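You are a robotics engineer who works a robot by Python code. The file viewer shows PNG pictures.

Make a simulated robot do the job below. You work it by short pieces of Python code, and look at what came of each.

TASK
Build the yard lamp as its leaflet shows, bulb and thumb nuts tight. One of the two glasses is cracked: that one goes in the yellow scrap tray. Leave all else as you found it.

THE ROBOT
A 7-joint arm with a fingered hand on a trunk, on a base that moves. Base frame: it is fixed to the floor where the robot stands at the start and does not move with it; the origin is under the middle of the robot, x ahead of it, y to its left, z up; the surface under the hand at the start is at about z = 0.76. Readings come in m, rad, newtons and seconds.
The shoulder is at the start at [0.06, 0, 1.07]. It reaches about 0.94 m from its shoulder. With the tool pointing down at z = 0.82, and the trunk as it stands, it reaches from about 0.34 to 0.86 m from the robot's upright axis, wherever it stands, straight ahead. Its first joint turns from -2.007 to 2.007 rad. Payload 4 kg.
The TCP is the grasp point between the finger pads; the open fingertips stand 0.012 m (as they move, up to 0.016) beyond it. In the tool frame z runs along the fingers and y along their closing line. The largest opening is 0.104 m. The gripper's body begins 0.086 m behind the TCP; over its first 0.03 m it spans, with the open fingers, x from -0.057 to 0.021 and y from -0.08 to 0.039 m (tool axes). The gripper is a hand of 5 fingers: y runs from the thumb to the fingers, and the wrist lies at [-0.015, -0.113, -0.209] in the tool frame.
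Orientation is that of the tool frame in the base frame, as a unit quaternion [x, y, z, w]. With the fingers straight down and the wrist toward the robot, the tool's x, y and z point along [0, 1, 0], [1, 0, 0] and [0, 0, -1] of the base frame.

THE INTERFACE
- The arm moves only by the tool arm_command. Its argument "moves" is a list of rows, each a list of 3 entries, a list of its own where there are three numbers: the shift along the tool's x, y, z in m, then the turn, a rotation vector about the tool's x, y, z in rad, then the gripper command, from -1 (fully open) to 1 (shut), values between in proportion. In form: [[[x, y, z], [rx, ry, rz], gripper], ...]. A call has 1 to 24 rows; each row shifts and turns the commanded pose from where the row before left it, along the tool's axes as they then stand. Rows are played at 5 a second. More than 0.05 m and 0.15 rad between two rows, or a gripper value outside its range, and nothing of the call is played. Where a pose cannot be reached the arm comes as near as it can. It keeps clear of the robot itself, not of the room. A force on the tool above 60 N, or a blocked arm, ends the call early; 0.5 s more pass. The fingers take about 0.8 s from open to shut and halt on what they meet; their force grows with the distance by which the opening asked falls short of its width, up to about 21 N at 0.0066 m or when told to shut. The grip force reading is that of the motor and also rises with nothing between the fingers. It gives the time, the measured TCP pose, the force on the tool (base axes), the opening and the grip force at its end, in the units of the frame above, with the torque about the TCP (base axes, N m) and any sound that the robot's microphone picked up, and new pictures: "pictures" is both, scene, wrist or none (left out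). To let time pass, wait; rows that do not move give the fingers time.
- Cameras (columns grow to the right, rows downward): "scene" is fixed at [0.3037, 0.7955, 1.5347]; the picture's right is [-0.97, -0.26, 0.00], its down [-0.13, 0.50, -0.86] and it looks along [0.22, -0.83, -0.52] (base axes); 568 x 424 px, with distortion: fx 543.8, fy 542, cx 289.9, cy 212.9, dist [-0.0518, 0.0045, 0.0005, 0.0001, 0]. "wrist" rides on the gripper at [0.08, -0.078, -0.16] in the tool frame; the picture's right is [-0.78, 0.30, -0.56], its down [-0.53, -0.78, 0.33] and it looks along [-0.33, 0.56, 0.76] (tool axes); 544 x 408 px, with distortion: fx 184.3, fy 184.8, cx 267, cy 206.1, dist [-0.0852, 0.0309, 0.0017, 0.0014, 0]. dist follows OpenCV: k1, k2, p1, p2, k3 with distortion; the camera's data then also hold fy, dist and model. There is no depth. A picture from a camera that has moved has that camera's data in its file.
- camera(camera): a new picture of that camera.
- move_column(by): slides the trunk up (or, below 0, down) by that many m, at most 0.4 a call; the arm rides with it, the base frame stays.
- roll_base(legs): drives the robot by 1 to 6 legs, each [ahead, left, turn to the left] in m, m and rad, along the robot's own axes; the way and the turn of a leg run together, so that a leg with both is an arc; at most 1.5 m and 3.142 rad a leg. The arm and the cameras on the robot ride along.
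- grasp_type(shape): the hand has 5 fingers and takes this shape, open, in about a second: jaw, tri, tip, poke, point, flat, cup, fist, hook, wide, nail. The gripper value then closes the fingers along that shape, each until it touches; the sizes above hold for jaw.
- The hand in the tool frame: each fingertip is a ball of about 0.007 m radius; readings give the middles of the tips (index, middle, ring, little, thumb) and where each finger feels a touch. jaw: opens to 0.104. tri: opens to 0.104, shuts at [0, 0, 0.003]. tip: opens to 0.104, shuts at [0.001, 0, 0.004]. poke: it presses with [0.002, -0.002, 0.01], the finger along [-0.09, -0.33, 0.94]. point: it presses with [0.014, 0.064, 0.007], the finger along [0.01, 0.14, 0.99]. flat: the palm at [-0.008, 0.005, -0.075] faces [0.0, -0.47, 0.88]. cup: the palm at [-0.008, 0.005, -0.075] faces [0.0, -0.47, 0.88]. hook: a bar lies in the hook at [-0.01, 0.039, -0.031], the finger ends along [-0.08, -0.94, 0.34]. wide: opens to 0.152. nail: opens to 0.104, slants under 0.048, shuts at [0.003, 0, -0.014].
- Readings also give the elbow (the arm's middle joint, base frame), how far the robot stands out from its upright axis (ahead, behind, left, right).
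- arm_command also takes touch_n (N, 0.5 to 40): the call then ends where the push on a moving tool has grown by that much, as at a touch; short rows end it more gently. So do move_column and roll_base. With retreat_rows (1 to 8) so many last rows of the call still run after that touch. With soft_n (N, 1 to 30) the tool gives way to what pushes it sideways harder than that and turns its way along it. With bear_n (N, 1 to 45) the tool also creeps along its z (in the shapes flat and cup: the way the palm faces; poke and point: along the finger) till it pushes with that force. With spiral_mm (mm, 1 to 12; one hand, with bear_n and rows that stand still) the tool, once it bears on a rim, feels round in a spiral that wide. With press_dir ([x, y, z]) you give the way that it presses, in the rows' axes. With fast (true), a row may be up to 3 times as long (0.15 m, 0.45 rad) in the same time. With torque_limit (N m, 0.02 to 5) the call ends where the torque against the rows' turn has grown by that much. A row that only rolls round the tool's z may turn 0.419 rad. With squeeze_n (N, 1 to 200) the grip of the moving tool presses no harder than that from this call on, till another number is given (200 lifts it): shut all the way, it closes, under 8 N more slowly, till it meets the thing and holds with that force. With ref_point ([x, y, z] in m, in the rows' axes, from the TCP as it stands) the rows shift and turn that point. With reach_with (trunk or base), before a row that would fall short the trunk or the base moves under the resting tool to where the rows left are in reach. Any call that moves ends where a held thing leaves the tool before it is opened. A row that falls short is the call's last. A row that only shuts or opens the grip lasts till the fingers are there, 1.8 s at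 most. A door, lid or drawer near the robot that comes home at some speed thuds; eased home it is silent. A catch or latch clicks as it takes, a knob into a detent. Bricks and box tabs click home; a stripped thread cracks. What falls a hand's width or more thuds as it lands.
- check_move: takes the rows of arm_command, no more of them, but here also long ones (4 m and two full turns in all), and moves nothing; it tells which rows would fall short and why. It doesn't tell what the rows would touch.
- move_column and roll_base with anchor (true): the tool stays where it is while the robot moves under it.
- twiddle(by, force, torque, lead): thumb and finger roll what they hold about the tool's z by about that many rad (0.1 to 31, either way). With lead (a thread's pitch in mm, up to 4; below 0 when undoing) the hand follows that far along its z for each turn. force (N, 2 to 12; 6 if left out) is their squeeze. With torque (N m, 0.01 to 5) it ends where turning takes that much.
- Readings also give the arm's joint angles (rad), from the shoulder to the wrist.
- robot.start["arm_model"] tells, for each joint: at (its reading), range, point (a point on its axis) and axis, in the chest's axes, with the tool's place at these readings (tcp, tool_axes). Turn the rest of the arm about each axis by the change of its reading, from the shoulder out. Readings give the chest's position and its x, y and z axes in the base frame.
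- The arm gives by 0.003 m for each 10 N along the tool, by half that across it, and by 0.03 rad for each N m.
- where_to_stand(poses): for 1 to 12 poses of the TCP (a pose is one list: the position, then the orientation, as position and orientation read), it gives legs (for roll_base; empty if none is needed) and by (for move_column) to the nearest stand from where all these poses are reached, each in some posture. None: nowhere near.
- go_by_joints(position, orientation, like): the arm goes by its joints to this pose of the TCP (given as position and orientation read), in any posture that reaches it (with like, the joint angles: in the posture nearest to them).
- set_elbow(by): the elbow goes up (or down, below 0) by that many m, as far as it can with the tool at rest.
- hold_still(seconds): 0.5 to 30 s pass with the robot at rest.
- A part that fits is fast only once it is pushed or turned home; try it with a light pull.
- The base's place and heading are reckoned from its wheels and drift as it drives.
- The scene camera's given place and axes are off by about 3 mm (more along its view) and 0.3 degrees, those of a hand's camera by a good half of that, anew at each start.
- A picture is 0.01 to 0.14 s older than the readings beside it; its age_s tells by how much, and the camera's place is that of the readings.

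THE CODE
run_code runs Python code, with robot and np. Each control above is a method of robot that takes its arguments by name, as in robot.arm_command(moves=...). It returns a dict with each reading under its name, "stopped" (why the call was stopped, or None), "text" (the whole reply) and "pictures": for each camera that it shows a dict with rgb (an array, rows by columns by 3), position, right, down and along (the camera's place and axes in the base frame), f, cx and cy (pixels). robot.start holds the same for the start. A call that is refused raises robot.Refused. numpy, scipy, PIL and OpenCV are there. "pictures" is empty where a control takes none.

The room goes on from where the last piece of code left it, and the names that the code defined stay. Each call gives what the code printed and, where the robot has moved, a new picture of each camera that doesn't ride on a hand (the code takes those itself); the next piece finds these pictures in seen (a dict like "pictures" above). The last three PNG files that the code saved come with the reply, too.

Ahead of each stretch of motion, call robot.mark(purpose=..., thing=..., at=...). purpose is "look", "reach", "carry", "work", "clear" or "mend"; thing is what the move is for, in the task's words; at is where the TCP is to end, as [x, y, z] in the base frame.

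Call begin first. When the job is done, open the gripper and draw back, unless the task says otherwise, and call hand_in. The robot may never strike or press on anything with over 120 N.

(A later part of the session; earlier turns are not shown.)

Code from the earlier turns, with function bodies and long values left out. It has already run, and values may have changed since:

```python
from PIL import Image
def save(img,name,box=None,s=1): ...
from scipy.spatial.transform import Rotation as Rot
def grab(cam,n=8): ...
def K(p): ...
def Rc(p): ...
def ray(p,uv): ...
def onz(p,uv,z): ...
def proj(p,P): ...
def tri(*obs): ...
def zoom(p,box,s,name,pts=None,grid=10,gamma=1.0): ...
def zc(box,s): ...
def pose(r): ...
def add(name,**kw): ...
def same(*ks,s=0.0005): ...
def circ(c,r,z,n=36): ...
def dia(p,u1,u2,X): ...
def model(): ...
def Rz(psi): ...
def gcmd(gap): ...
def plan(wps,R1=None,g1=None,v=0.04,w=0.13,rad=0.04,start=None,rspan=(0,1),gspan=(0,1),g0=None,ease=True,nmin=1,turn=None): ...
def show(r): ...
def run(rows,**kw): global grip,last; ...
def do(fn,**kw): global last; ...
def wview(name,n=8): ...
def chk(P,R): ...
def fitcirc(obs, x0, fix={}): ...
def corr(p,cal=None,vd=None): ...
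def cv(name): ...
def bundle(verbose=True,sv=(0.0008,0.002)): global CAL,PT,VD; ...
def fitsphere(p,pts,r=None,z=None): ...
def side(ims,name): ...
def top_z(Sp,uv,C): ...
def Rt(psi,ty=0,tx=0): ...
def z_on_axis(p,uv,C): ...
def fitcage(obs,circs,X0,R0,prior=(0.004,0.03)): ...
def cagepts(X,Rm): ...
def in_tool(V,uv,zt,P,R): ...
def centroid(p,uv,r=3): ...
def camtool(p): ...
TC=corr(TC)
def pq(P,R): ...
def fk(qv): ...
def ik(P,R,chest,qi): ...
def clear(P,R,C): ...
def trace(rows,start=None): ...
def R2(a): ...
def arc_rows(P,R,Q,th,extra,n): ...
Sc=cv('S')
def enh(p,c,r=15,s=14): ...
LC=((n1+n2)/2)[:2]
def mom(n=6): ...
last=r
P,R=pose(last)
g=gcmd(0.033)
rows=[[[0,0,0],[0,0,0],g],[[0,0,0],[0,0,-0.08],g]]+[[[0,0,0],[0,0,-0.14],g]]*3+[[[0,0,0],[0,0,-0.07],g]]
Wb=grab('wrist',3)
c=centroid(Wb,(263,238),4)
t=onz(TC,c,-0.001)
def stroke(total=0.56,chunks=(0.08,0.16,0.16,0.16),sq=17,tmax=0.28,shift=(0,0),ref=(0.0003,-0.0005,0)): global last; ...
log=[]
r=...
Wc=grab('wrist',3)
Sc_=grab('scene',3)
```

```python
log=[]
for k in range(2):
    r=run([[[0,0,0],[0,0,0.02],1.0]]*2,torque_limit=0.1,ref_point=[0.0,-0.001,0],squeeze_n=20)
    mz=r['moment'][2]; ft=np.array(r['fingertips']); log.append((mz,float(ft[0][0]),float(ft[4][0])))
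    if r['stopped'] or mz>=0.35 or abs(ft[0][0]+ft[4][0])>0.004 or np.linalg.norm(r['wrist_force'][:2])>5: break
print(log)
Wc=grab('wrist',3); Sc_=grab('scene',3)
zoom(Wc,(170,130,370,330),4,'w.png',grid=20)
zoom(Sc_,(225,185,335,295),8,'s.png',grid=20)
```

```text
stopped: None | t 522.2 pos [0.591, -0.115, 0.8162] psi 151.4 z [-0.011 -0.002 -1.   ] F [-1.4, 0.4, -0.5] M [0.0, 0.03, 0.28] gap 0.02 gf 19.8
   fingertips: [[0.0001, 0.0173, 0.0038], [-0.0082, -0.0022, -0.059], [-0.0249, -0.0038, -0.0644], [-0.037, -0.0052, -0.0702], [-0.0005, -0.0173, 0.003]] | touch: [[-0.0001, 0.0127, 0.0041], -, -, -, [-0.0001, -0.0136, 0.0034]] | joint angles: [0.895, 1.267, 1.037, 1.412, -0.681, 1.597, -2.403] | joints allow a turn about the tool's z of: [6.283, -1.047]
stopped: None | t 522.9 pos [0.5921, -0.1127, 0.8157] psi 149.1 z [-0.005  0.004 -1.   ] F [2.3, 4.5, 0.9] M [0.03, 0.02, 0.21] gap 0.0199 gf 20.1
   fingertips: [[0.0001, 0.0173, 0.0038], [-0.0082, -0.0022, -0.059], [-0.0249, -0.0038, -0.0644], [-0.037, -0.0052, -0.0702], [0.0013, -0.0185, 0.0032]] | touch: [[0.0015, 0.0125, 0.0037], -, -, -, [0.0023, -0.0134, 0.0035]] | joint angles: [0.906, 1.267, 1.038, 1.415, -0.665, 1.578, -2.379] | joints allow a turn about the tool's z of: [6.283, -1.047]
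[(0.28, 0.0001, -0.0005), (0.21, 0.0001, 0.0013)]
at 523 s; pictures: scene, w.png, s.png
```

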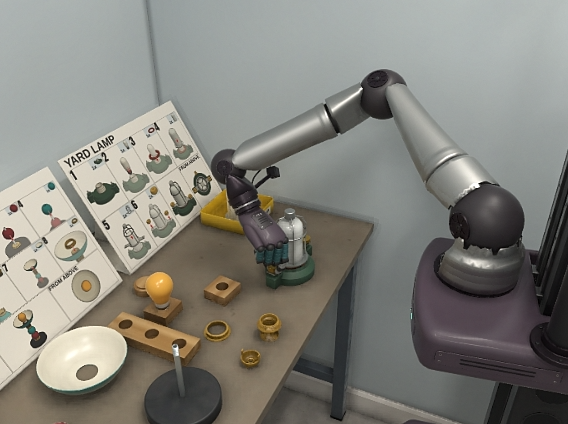

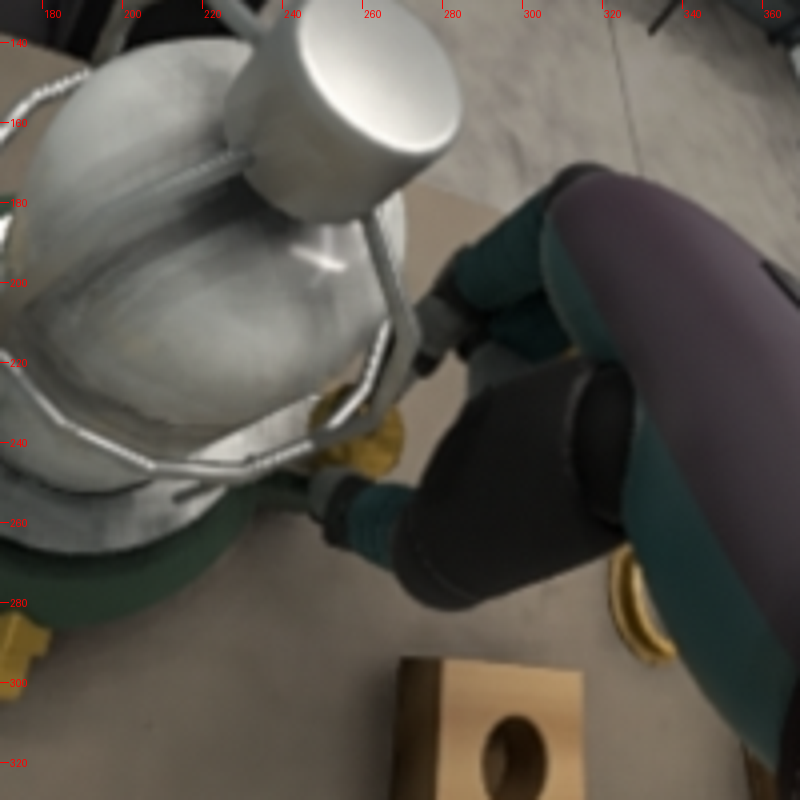

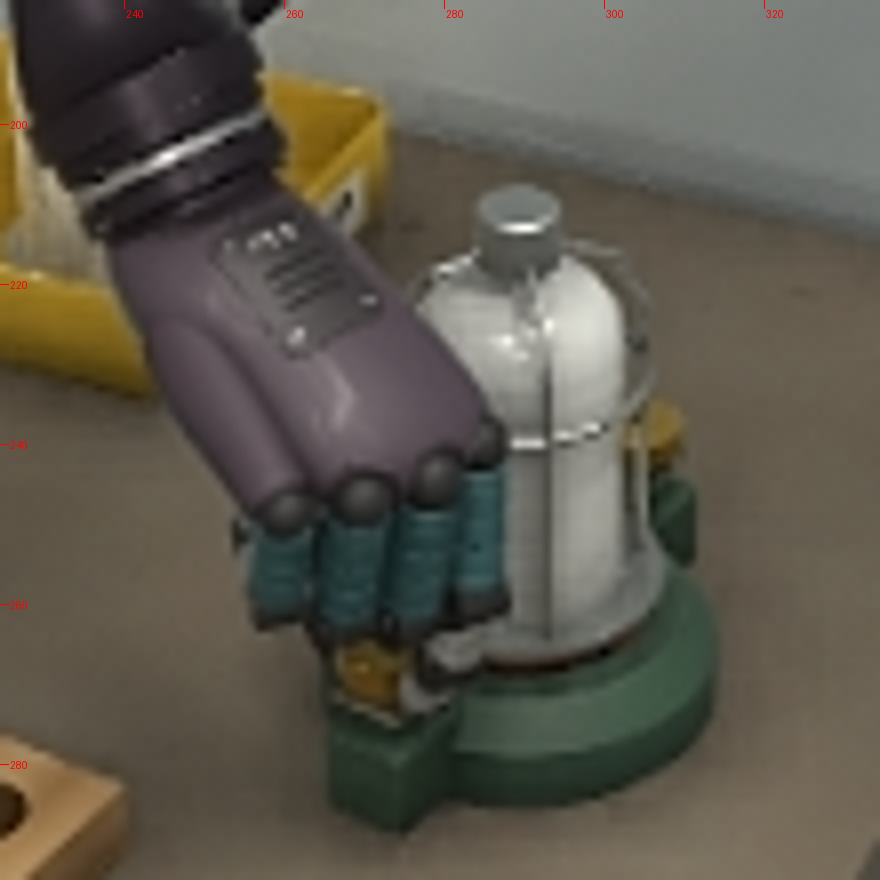

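```python
# near nut from the wrist picture taken at the start of the last stroke
Pb=np.array([0.5900,-0.1147,0.8147]); Rb=Rz(180.6) if True else None
print(Rb)
c2=centroid(Wb,(174,138.5),3); print(c2)
t2=onz(TC,c2,-0.0003); t1=onz(TC,(262.8,238.95),-0.0003)
print(t1,t2,Pb+Rb@t1,Pb+Rb@t2,np.linalg.norm(t2-t1))
zoom(grab('scene',8),(285,220,325,260),20,'s.png',grid=5)
```

```text
[[ 0.01047178 -0.99994517  0.        ]
 [-0.99994517 -0.01047178  0.        ]
 [ 0.          0.         -1.        ]]
[174.18736126 138.67123566]
[ 0.00133677  0.00079648 -0.0003    ] [ 0.12793058  0.04241491 -0.0003    ] [ 0.58921757 -0.11604504  0.815     ] [ 0.54892708 -0.24306772  0.815     ] 0.1332594671958993
at 523 s; pictures: s.png
```

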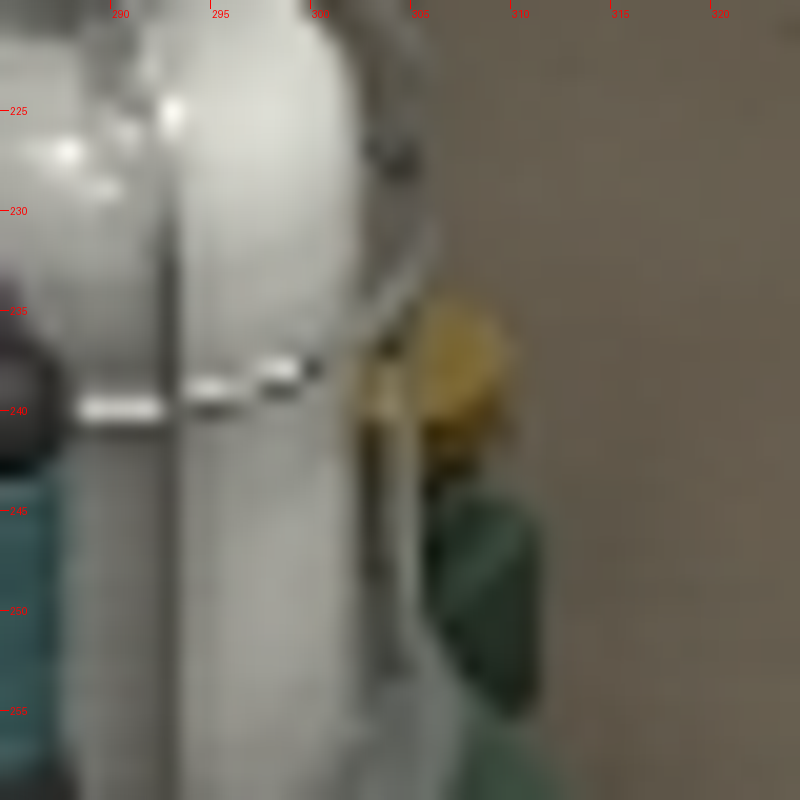

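```python
N1=np.array([0.5895,-0.1158]); N2=np.array([0.551,-0.2418]); LC=(N1+N2)/2; YAW=float(np.degrees(np.arctan2(*(N1-N2)[::-1]))); print(LC,YAW,onz(Sc,(304.3,237.0),0.815))
P,R=pose(last)
psi0=np.degrees(np.arctan2(R[1,1],R[0,1])); a0=np.degrees(np.arctan2(*(P[:2]-LC)[::-1])); r0=np.linalg.norm(P[:2]-LC)
a1=YAW-180; r1=np.linalg.norm(N2-LC)+0.0013; psi1=YAW-90+16
g=gcmd(0.040)
def sm(x): x=np.clip(x,0,1); return x*x*(3-2*x)
poses=[(P,R),(P+[0,0,0.012],R)]
n=23; wts=np.ones(n); wts[0]=.25; wts[1]=.6; wts[-1]=.25; wts[-2]=.6; u=np.cumsum(wts)/wts.sum()
for i,t in enumerate(u):
    a=np.radians(a0+(a1-a0)*t); rr=r0+(r1-r0)*t+0.016*sm(t/0.15)*sm((1-t)/0.15)
    z=0.828+0.030*sm((i+1)/3)-0.018*sm((t-0.85)/0.15)
    poses.append((np.r_[LC+rr*np.array([np.cos(a),np.sin(a)]),z],Rz(psi0+(psi1-psi0)*t)))
def torows(poses,g,start):
    Pp,Rp=start; rows=[]
    for Pn,Rn in poses:
        rows.append([(Rp.T@(Pn-Pp)).tolist(),Rot.from_matrix(Rp.T@Rn).as_rotvec().tolist(),g]); Pp,Rp=Pn,Rn
    return rows
orb=torows(poses,g,(P,R))
print(max(np.linalg.norm(r_[0]) for r_ in orb),max(np.linalg.norm(r_[1]) for r_ in orb),len(orb))
print([clear(p,r_,LC)[0] for p,r_ in poses]); print(poses[-1][0])
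coarse=torows(poses[1::2]+[poses[-1],(np.r_[poses[-1][0][:2],0.8148],Rz(psi1)),(np.r_[poses[-1][0][:2],0.8148],Rz(psi1-31))],g,(P,R))
print(robot.check_move(moves=coarse)['text'])
```

```text
[ 0.57025 -0.1788 ] 73.00917670801385 [ 0.55357689 -0.24048448  0.815     ]
0.016019644434493434 0.12653097827719795 25
[0.01, 0.014, 0.018, 0.021, 0.029, 0.034, 0.034, 0.034, 0.034, 0.034, 0.034, 0.034, 0.033, 0.033, 0.033, 0.033, 0.033, 0.033, 0.033, 0.033, 0.032, 0.027, 0.019, 0.016, 0.016]
[ 0.55062012 -0.24304326  0.84      ]
every row is in reach
fingertips at the last pose, as now bent (base frame): [[0.562, -0.254, 0.811], [0.542, -0.25, 0.874], [0.531, -0.264, 0.88], [0.524, -0.273, 0.885], [0.533, -0.234, 0.812]]
at 523 s; pictures: scene
```

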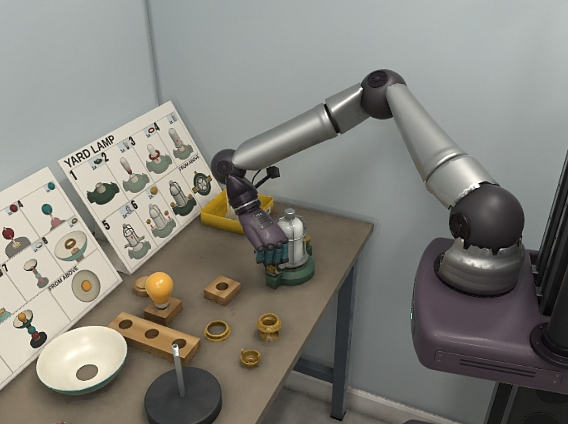

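```python
robot.mark(purpose='clear',thing='thumb nut',at=[float(P[0]),float(P[1]),0.828])
r=run(orb[:1])
robot.mark(purpose='reach',thing='thumb nut',at=[0.551,-0.243,0.815])
r=run(orb[1:])
Wd=wview('n2c',4); Sd=grab('scene',4)
zoom(Wd,(170,130,370,330),4,'w.png',grid=20)
zoom(Sd,(245,195,355,305),8,'s.png',grid=20)
P,R=pose(last); print(proj(TC,R.T@(np.r_[N2,0.815]-P)))
```

```text
stopped: None | t 524.8 pos [0.5918, -0.1141, 0.8159] psi 149.0 z [-0.006  0.003 -1.   ] F [0.2, 0.0, -0.4] M [-0.01, -0.01, 0.0] gap 0.0415 gf 0.1
   mean force: [0.41, 0.83, -0.16] | fingertips: [[0.0003, 0.0276, 0.0041], [-0.008, -0.0032, -0.0479], [-0.0249, -0.0083, -0.056], [-0.0362, -0.0078, -0.0626], [0.0005, -0.0293, 0.0034]] | joint angles: [0.906, 1.267, 1.038, 1.414, -0.663, 1.58, -2.379] | joints allow a turn about the tool's z of: [6.283, -1.047]
stopped: None | t 530.0 pos [0.5483, -0.2445, 0.8417] psi -1.6 z [-0.    -0.006 -1.   ] F [-0.5, -0.8, -0.3] M [-0.03, 0.02, -0.03] gap 0.0415 gf 0.0
   fingertips: [[0.0003, 0.0276, 0.0041], [-0.008, -0.0042, -0.0467], [-0.0244, -0.0074, -0.0547], [-0.0362, -0.0078, -0.0626], [0.0005, -0.0293, 0.0034]] | joint angles: [1.463, 0.75, 0.775, 2.089, 0.021, 0.033, -0.944] | joints allow a turn about the tool's z of: [6.283, -3.316]
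[[249.69708986 241.5201225 ]]
at 530 s; pictures: scene, w.png, s.png
```

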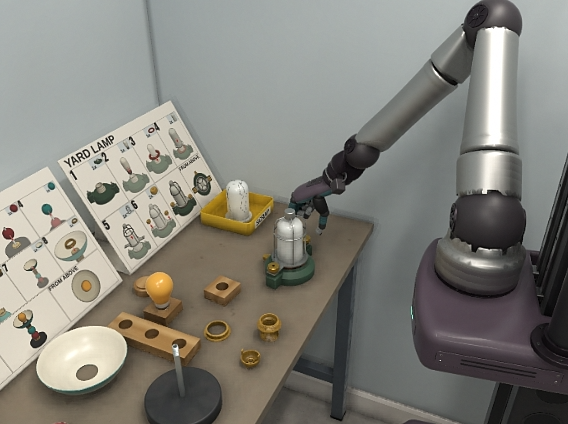

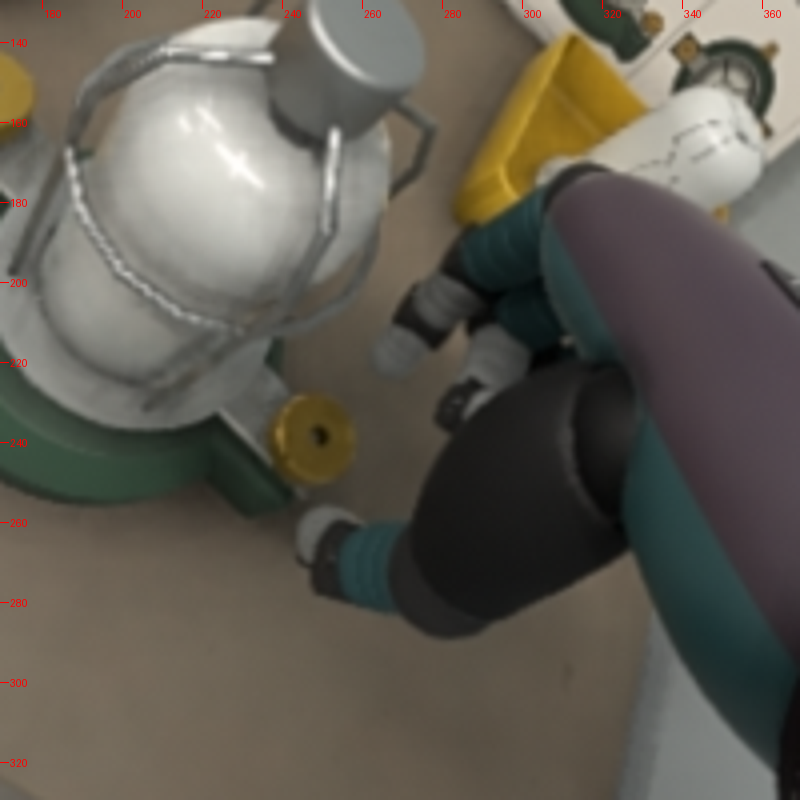

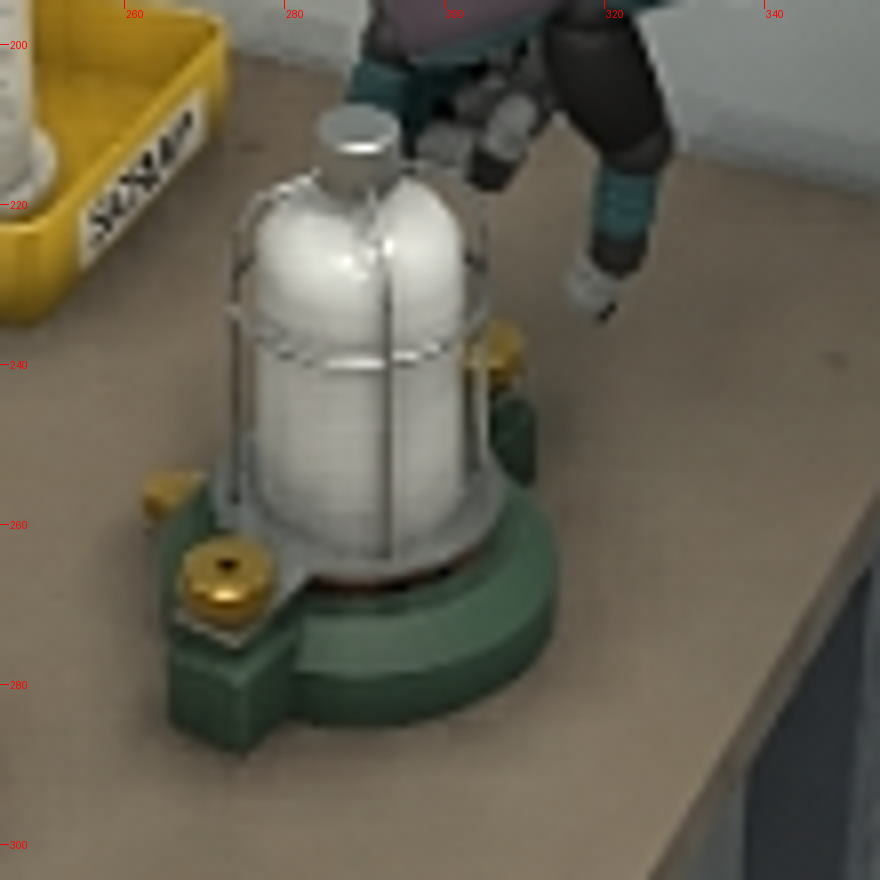

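```python
c=centroid(Wd,(249.5,238.3),3); dz=0.0262; t=onz(TC,c,dz); print(c,t)
d=np.array([t[0]-0.0014,t[1]-0.0014,dz])
g=gcmd(0.036)
rows=[[[d[0]*.7,d[1]*.7,dz*.3],[0,0,0],gcmd(0.040)],[[d[0]*.3,d[1]*.3,dz*.4],[0,0,0],gcmd(0.040)],[[0,0,dz*.3],[0,0,0],g]]
r=run([[list(map(float,a)),b,c_] for a,b,c_ in rows],touch_n=4)
We=grab('wrist',4); c=centroid(We,(263,238),5); t=onz(TC,c,0.0); print(c,t)
zoom(We,(170,130,370,330),4,'w.png',grid=20)
```

```text
[249.94113669 238.48378467] [0.00423335 0.00584565 0.0262    ]
stopped: None | t 531.8 pos [0.551, -0.2442, 0.8137] psi -1.6 z [-0.    -0.006 -1.   ] F [-0.4, -0.4, -0.4] M [0.03, 0.01, 0.01] gap 0.0337 gf 0.0
   fingertips: [[-0.0001, 0.0251, 0.0037], [-0.008, -0.0042, -0.0467], [-0.0244, -0.0074, -0.0547], [-0.0362, -0.0078, -0.0626], [-0.0006, -0.0249, 0.0033]] | joint angles: [1.415, 0.827, 0.724, 2.073, 0.0, -0.03, -0.955] | joints allow a turn about the tool's z of: [6.283, -3.316]
[262.94937739 237.42352885] [0.00161458 0.00255349 0.        ]
at 532 s; pictures: scene, w.png
```

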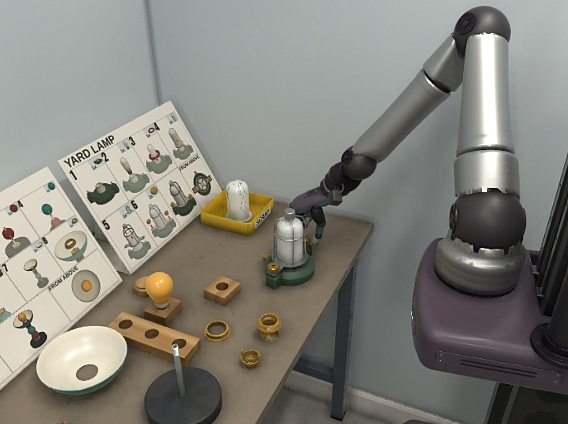

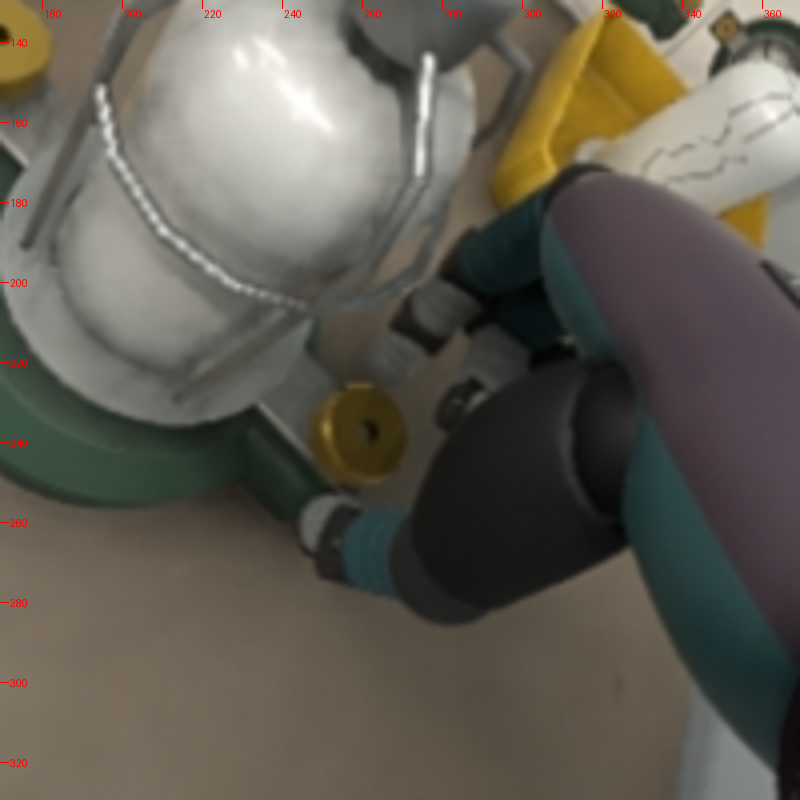

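```python
t=onz(TC,(262.0,237.1),0.0); print(t)
P,R=pose(last)
robot.mark(purpose='work',thing='thumb nut',at=[float(P[0]),float(P[1]),0.8145])
r=run([[[float(t[0]-0.0014),float(t[1]-0.0014),0],[0,0,0],1.0]],squeeze_n=17)
log=[]; mz=0
if np.linalg.norm(r['wrist_force'][:2])<4:
    for n in (6,2,2,2,2):
        r=run([[[0,0,0],[0,0,0.04],1.0]]*n,torque_limit=float(max(0.1,0.29-mz)),ref_point=[0.0,-0.0007,0])
        mz=r['moment'][2]; ft=np.array(r['fingertips']); log.append((mz,float(ft[0][0]),float(ft[4][0])))
        if r['stopped'] or mz>=0.275 or abs(ft[0][0]+ft[4][0])>0.004 or np.linalg.norm(r['wrist_force'][:2])>4.5: break
print(log)
Wf=grab('wrist',3); Sf=grab('scene',3)
zoom(Wf,(170,130,370,330),4,'w.png',grid=20)
zoom(Sf,(245,195,355,305),8,'s.png',grid=20)
```

```text
[0.00278789 0.00229991 0.        ]
stopped: None | t 533.4 pos [0.5534, -0.2422, 0.8136] psi -1.6 z [-0.    -0.006 -1.   ] F [-1.2, -2.6, 0.2] M [-0.02, -0.02, 0.02] gap 0.0205 gf 17.0
   fingertips: [[-0.0004, 0.0149, 0.004], [-0.0081, -0.0036, -0.0523], [-0.0241, -0.0075, -0.0597], [-0.0362, -0.0077, -0.0653], [0.0005, -0.0195, 0.0039]] | touch: [[0.0001, 0.011, 0.004], -, -, -, [0.0, -0.0158, 0.0025]] | joint angles: [1.407, 0.826, 0.721, 2.075, 0.003, -0.037, -0.951] | joints allow a turn about the tool's z of: [6.283, -3.316]
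stopped: None | t 535.3 pos [0.5532, -0.2421, 0.8137] psi -15.4 z [-0.001 -0.006 -1.   ] F [0.6, -2.8, -0.5] M [0.0, -0.02, 0.1] gap 0.0197 gf 17.4
   fingertips: [[0.0014, 0.0151, 0.0043], [-0.0084, -0.0018, -0.0576], [-0.025, -0.0044, -0.0658], [-0.0373, -0.0058, -0.0705], [-0.0042, -0.0188, 0.0028]] | touch: [[0.0004, 0.011, 0.0039], -, -, -, [-0.0022, -0.0146, 0.002]] | joint angles: [1.267, 0.749, 0.607, 2.136, 0.173, -0.202, -0.82] | joints allow a turn about the tool's z of: [6.283, -3.491]
stopped: None | t 536.2 pos [0.5532, -0.2423, 0.8137] psi -19.8 z [-0.003 -0.007 -1.   ] F [-1.8, -3.3, -0.4] M [-0.01, -0.02, 0.19] gap 0.0196 gf 17.3
   fingertips: [[-0.0008, 0.0154, 0.0031], [-0.0085, -0.0023, -0.0574], [-0.025, -0.0044, -0.0658], [-0.0373, -0.0058, -0.0705], [-0.0042, -0.0188, 0.0028]] | touch: [[0.0012, 0.011, 0.003], -, -, -, [-0.0025, -0.0148, 0.0021]] | joint angles: [1.213, 0.73, 0.567, 2.15, 0.241, -0.248, -0.784] | joints allow a turn about the tool's z of: [6.283, -3.665]
[(0.1, 0.0014, -0.0042), (0.19, -0.0008, -0.0042)]
at 536 s; pictures: scene, w.png, s.png
```

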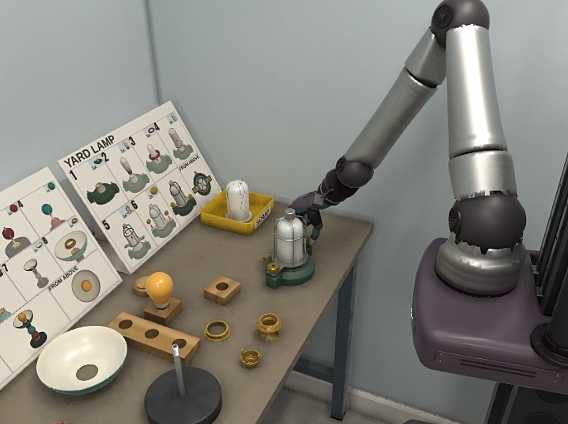

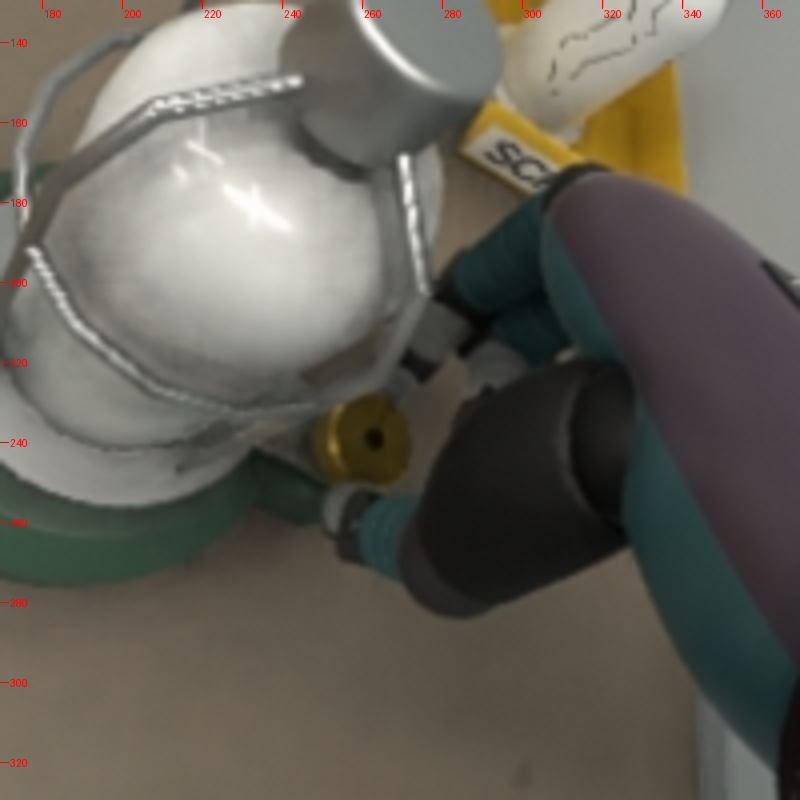

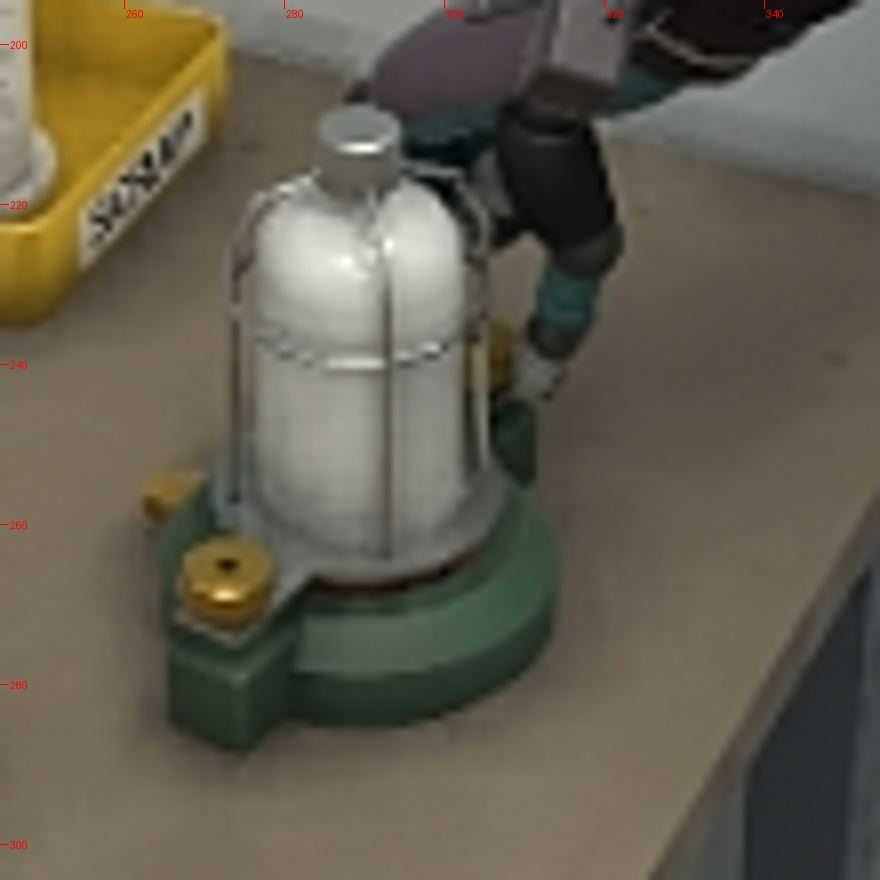

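```python
log=[]
for k in range(4):
    r=run([[[0,0,0],[0,0,0.02],1.0]]*2,torque_limit=0.12,ref_point=[-0.0005,-0.0015,0])
    mz=r['moment'][2]; ft=np.array(r['fingertips']); log.append((mz,float(ft[0][0]),float(ft[4][0])))
    if r['stopped'] or mz>=0.275 or abs(ft[0][0]+ft[4][0])>0.007 or np.linalg.norm(r['wrist_force'][:2])>5.5: break
print(log)
Wf=grab('wrist',3); Sf=grab('scene',3)
zoom(Wf,(170,130,370,330),4,'w.png',grid=20)
zoom(Sf,(245,195,355,305),8,'s.png',grid=20)
```

```text
stopped: None | t 537.1 pos [0.553, -0.2427, 0.812] psi -22.0 z [-0.001 -0.006 -1.   ] F [-0.6, -4.4, 0.9] M [-0.02, -0.02, 0.21] gap 0.0196 gf 16.8
   fingertips: [[-0.0008, 0.0154, 0.0031], [-0.0085, -0.0023, -0.0574], [-0.025, -0.0044, -0.0658], [-0.0373, -0.0058, -0.0705], [-0.0032, -0.0187, 0.0013]] | touch: [[0.0004, 0.0103, 0.0035], -, -, -, [-0.0008, -0.0149, 0.0015]] | joint angles: [1.185, 0.721, 0.545, 2.155, 0.276, -0.271, -0.77] | joints allow a turn about the tool's z of: [6.109, -3.665]
stopped: None | t 538.0 pos [0.5527, -0.2429, 0.8123] psi -24.1 z [-0.002 -0.008 -1.   ] F [-3.4, -5.7, 0.5] M [0.02, 0.02, 0.25] gap 0.0196 gf 17.2
   fingertips: [[0.0004, 0.0152, 0.0043], [-0.0085, -0.0023, -0.0574], [-0.025, -0.0044, -0.0658], [-0.0373, -0.0058, -0.0705], [-0.0032, -0.0187, 0.0013]] | touch: [[0.0006, 0.0109, 0.0039], -, -, -, [-0.0007, -0.0147, 0.0014]] | joint angles: [1.154, 0.709, 0.524, 2.162, 0.314, -0.29, -0.756] | joints allow a turn about the tool's z of: [6.109, -3.665]
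[(0.21, -0.0008, -0.0032), (0.25, 0.0004, -0.0032)]
at 538 s; pictures: scene, w.png, s.png
```

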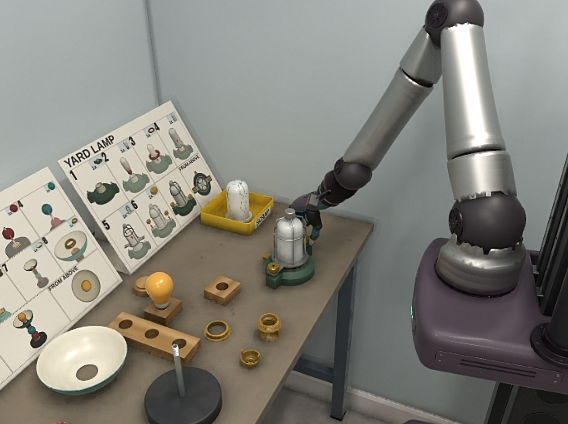

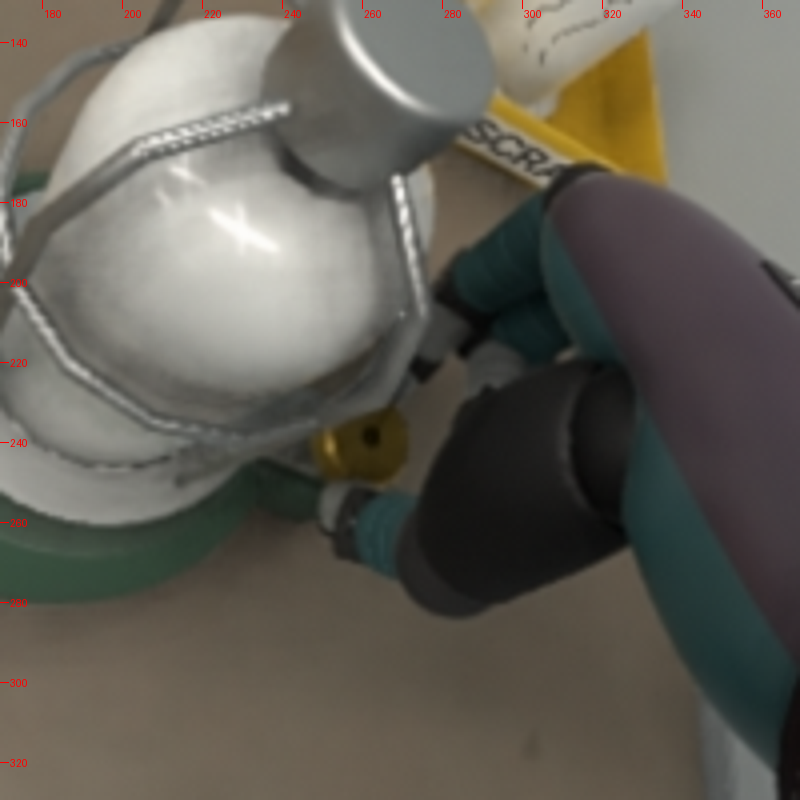

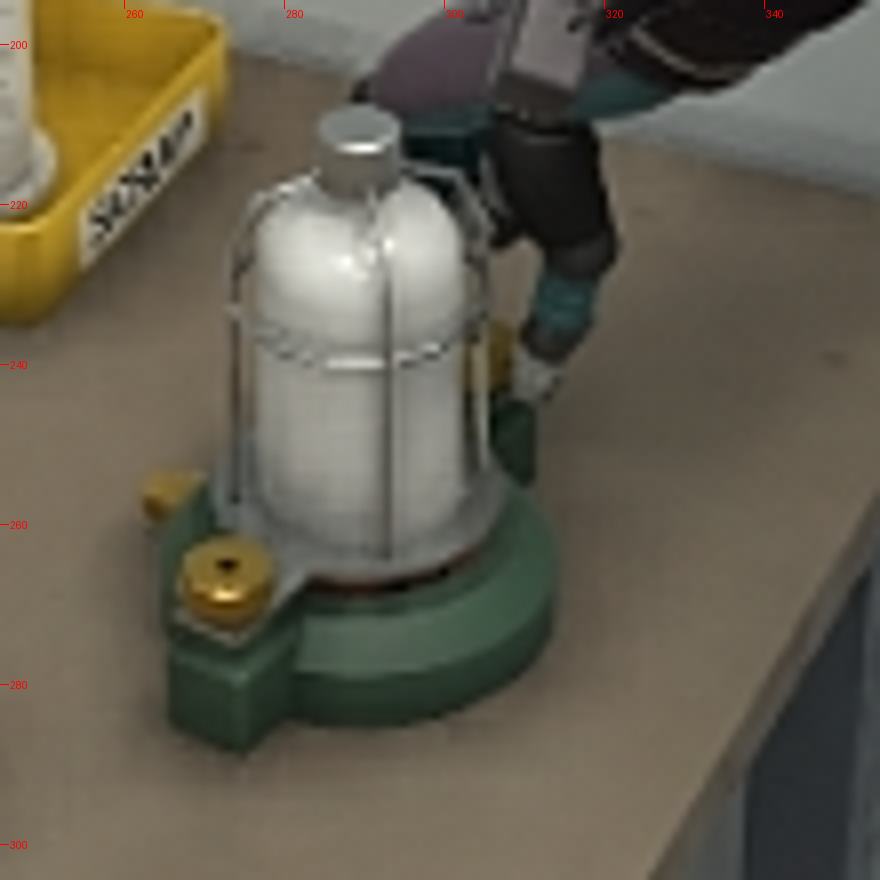

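```python
P,R=pose(last)
out=(P[:2]-LC)/np.linalg.norm(P[:2]-LC)
goal=np.r_[P[:2]+0.05*out+[0.01,0],0.99]
robot.mark(purpose='clear',thing='thumb nut',at=[float(x) for x in goal])
rows0=[[[0,0,0],[0,0,0],gcmd(0.042)]]
rows1=plan([np.r_[P[:2]+0.004*out,0.84],np.r_[P[:2]+0.035*out,0.90],goal],R1=R,g1=-1,g0=gcmd(0.042),v=0.03,gspan=(0.3,0.9),start=(P,R))
print(robot.check_move(moves=rows0+rows1)['text']); print([clear(p,r_,LC)[0] for p,r_ in trace(rows1)])
r=run(rows0); r=run(rows1,squeeze_n=200)
Wg=grab('wrist',8); Sg=grab('scene',8)
Image.fromarray(Sg['rgb']).resize((1136,848),Image.BICUBIC).save('s.png')
Image.fromarray(Wg['rgb']).resize((1088,816),Image.BICUBIC).save('w.png')
zoom(Sg,(190,165,340,305),7,'z.png',grid=0)
```

```text
every row is in reach
fingertips at the last pose, as now bent (base frame): [[0.563, -0.296, 0.987], [0.543, -0.295, 1.049], [0.535, -0.31, 1.056], [0.53, -0.321, 1.062], [0.531, -0.283, 0.989]]
[0.014, 0.027, 0.039, 0.051, 0.067, 0.084, 0.099, 0.106]
stopped: None | t 540.5 pos [0.5535, -0.2419, 0.8135] psi -24.1 z [-0.003 -0.007 -1.   ] F [-0.4, -0.3, -0.4] M [0.01, 0.0, -0.01] gap 0.0429 gf 0.1
   mean force: [0.89, 0.5, -0.27] | fingertips: [[-0.0002, 0.0282, 0.0037], [-0.009, -0.0039, -0.0478], [-0.0255, -0.0068, -0.0565], [-0.0357, -0.0086, -0.0631], [0.0001, -0.0298, 0.0033]] | joint angles: [1.15, 0.709, 0.522, 2.162, 0.316, -0.29, -0.754] | joints allow a turn about the tool's z of: [6.109, -3.665]
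stopped: None | t 542.6 pos [0.5483, -0.2876, 0.9919] psi -24.5 z [-0.005 -0.008 -1.   ] F [-0.9, -0.3, 0.7] M [-0.02, 0.0, 0.02] gap 0.0979 gf 0.0
   fingertips: [[0.0004, 0.0582, 0.0021], [-0.0089, -0.0038, -0.0473], [-0.0243, -0.0069, -0.0545], [-0.0357, -0.0086, -0.0631], [-0.0005, -0.0602, 0.0019]] | joint angles: [1.196, 0.234, 0.449, 2.002, 0.328, 0.332, -0.639] | joints allow a turn about the tool's z of: [0.0, -3.316]
at 543 s; pictures: scene, s.png, w.png, z.png
```

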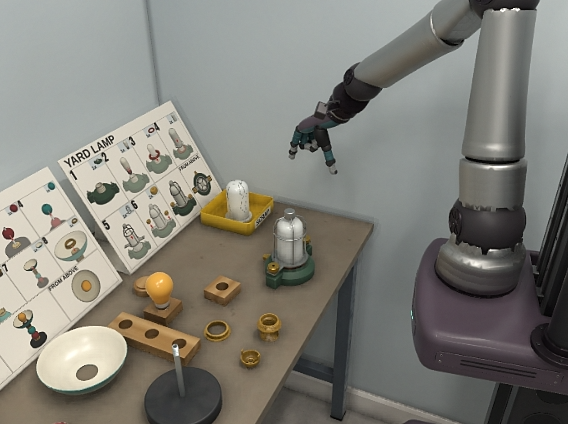

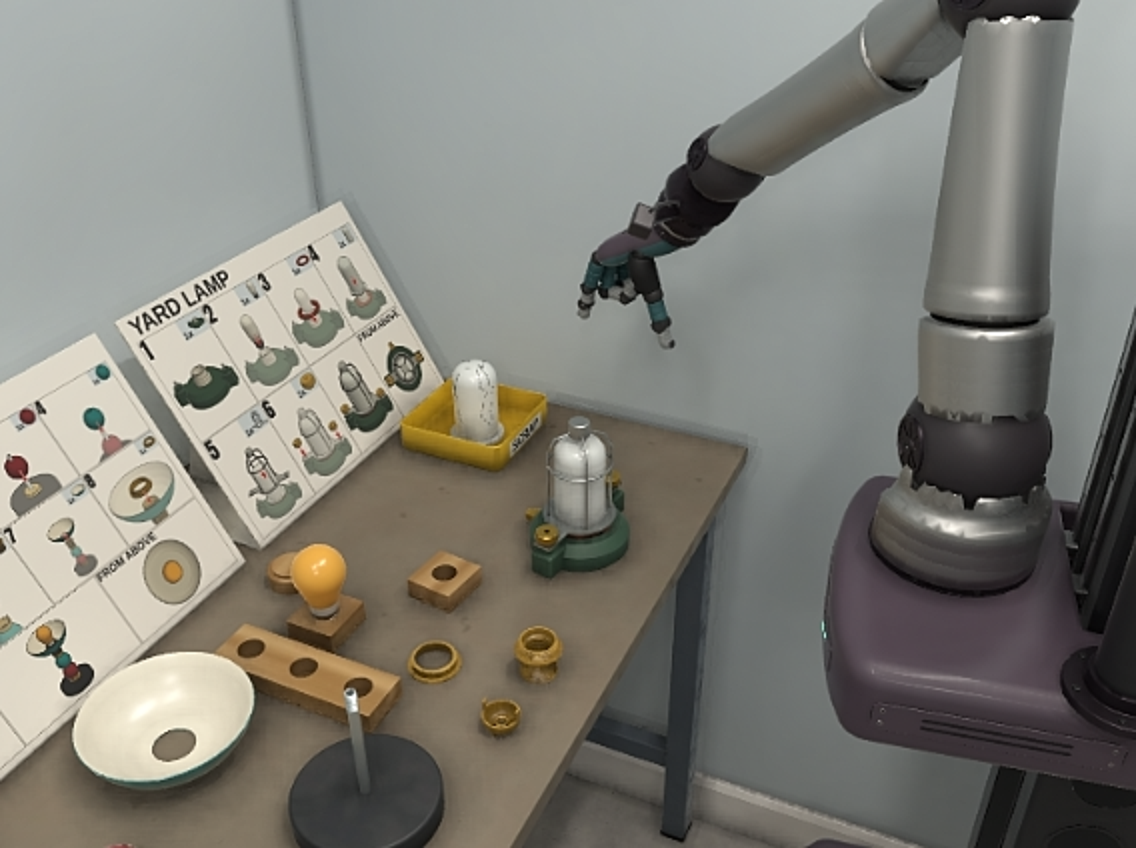

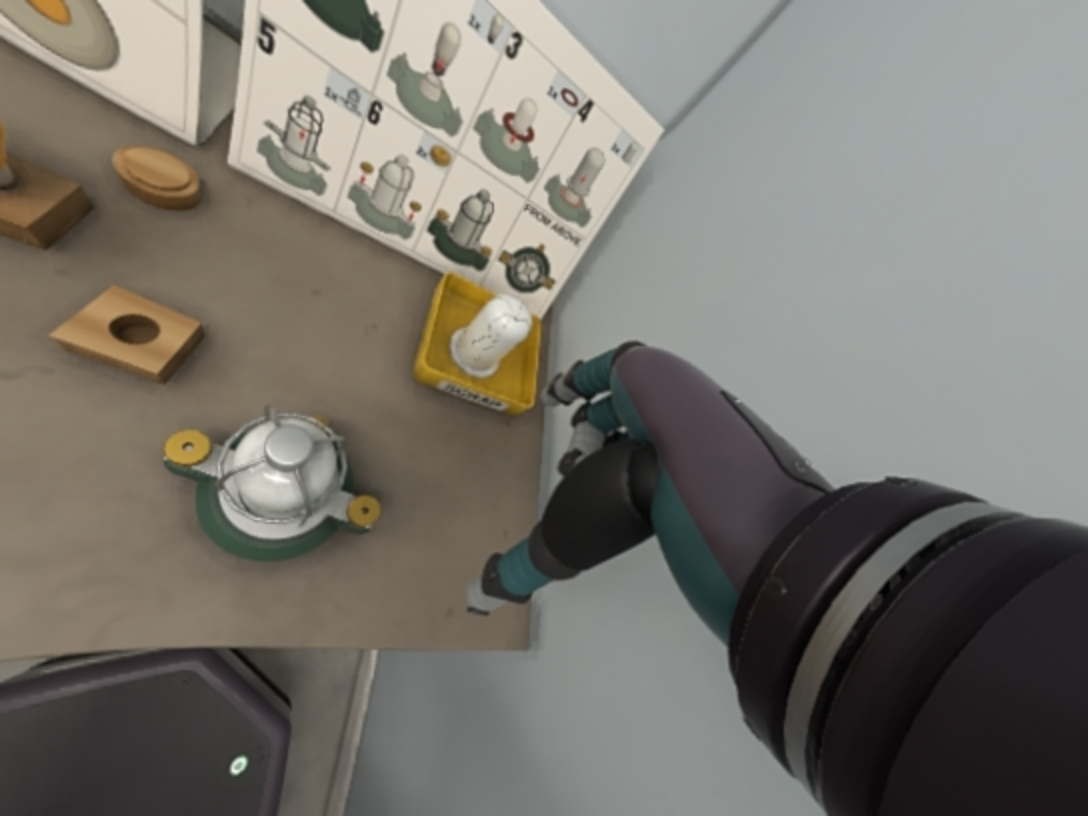

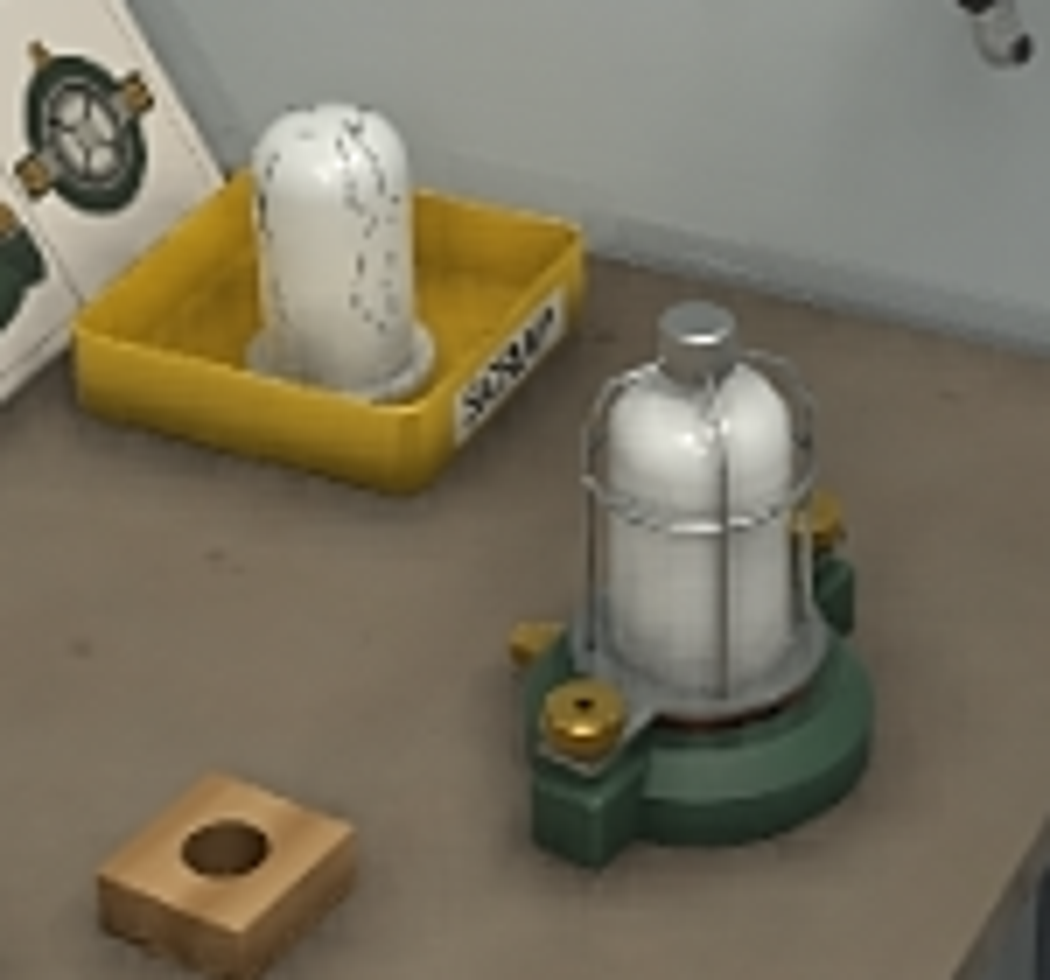

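```python
A=robot.start['pictures']['scene']['rgb']; B=Sg['rgb']
box=(0,90,390,424)
a=zoom(A,box,2,None,grid=0); b=zoom(B,box,2,None,grid=0)
out=Image.new('RGB',(a.width*2,a.height)); out.paste(a,(0,0)); out.paste(b,(a.width,0)); out.save('cmp.png')
import cv2
fa=cv2.GaussianBlur(A.astype(np.float32),(3,3),0); fb=cv2.GaussianBlur(B.astype(np.float32),(3,3),0); fb*=np.median(fa/np.maximum(fb,1),axis=(0,1))
D=np.clip(np.abs(fa-fb).max(2)*4,0,255).astype(np.uint8); Image.fromarray(D).resize((1136,848)).save('d.png')
```

```text
at 543 s; pictures: cmp.png, d.png
```

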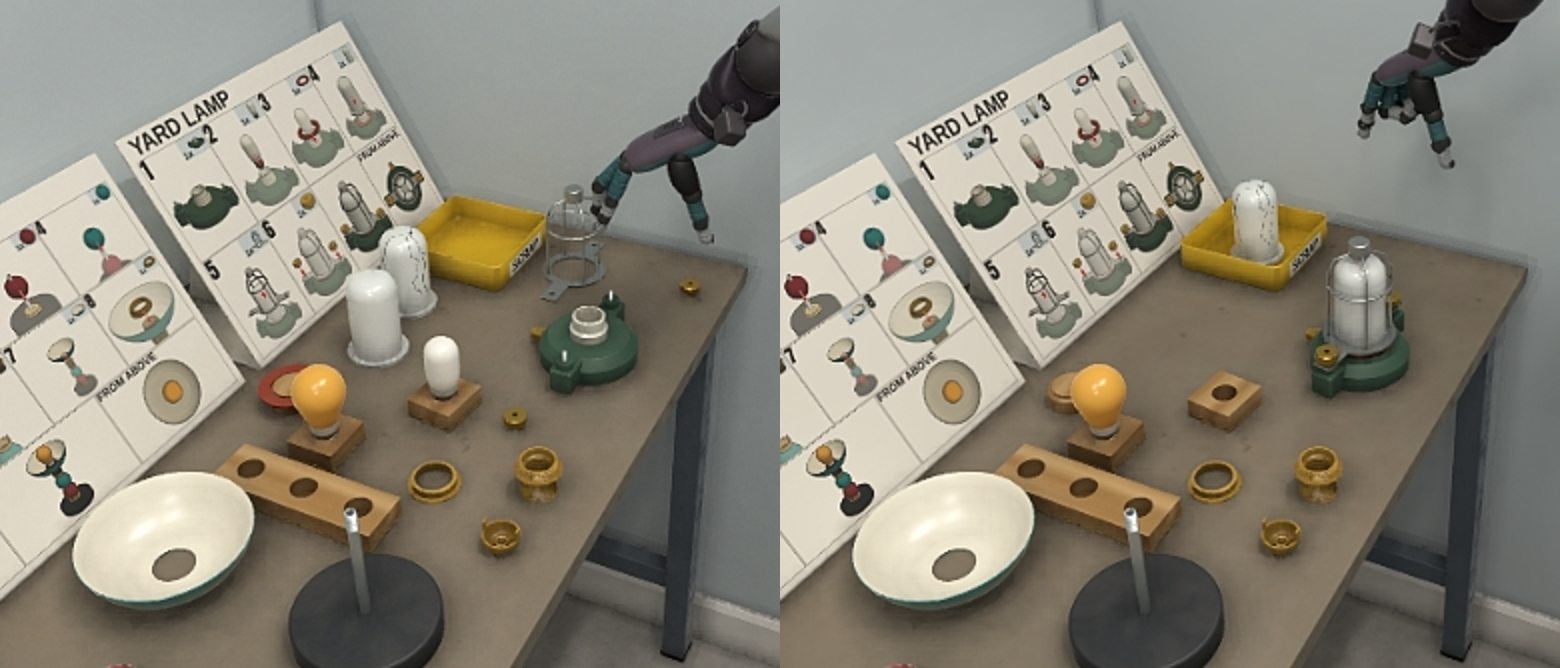

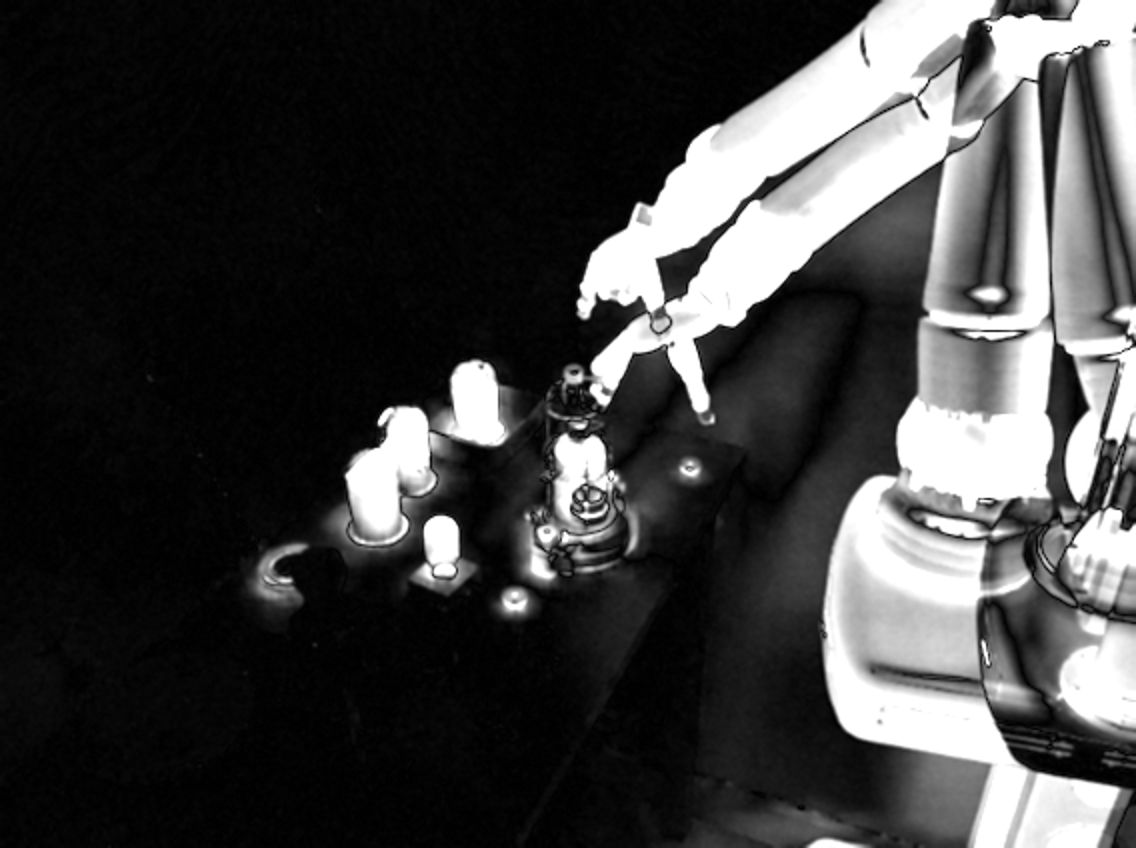

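Request:
hand_in()

```text
Handed in.
```

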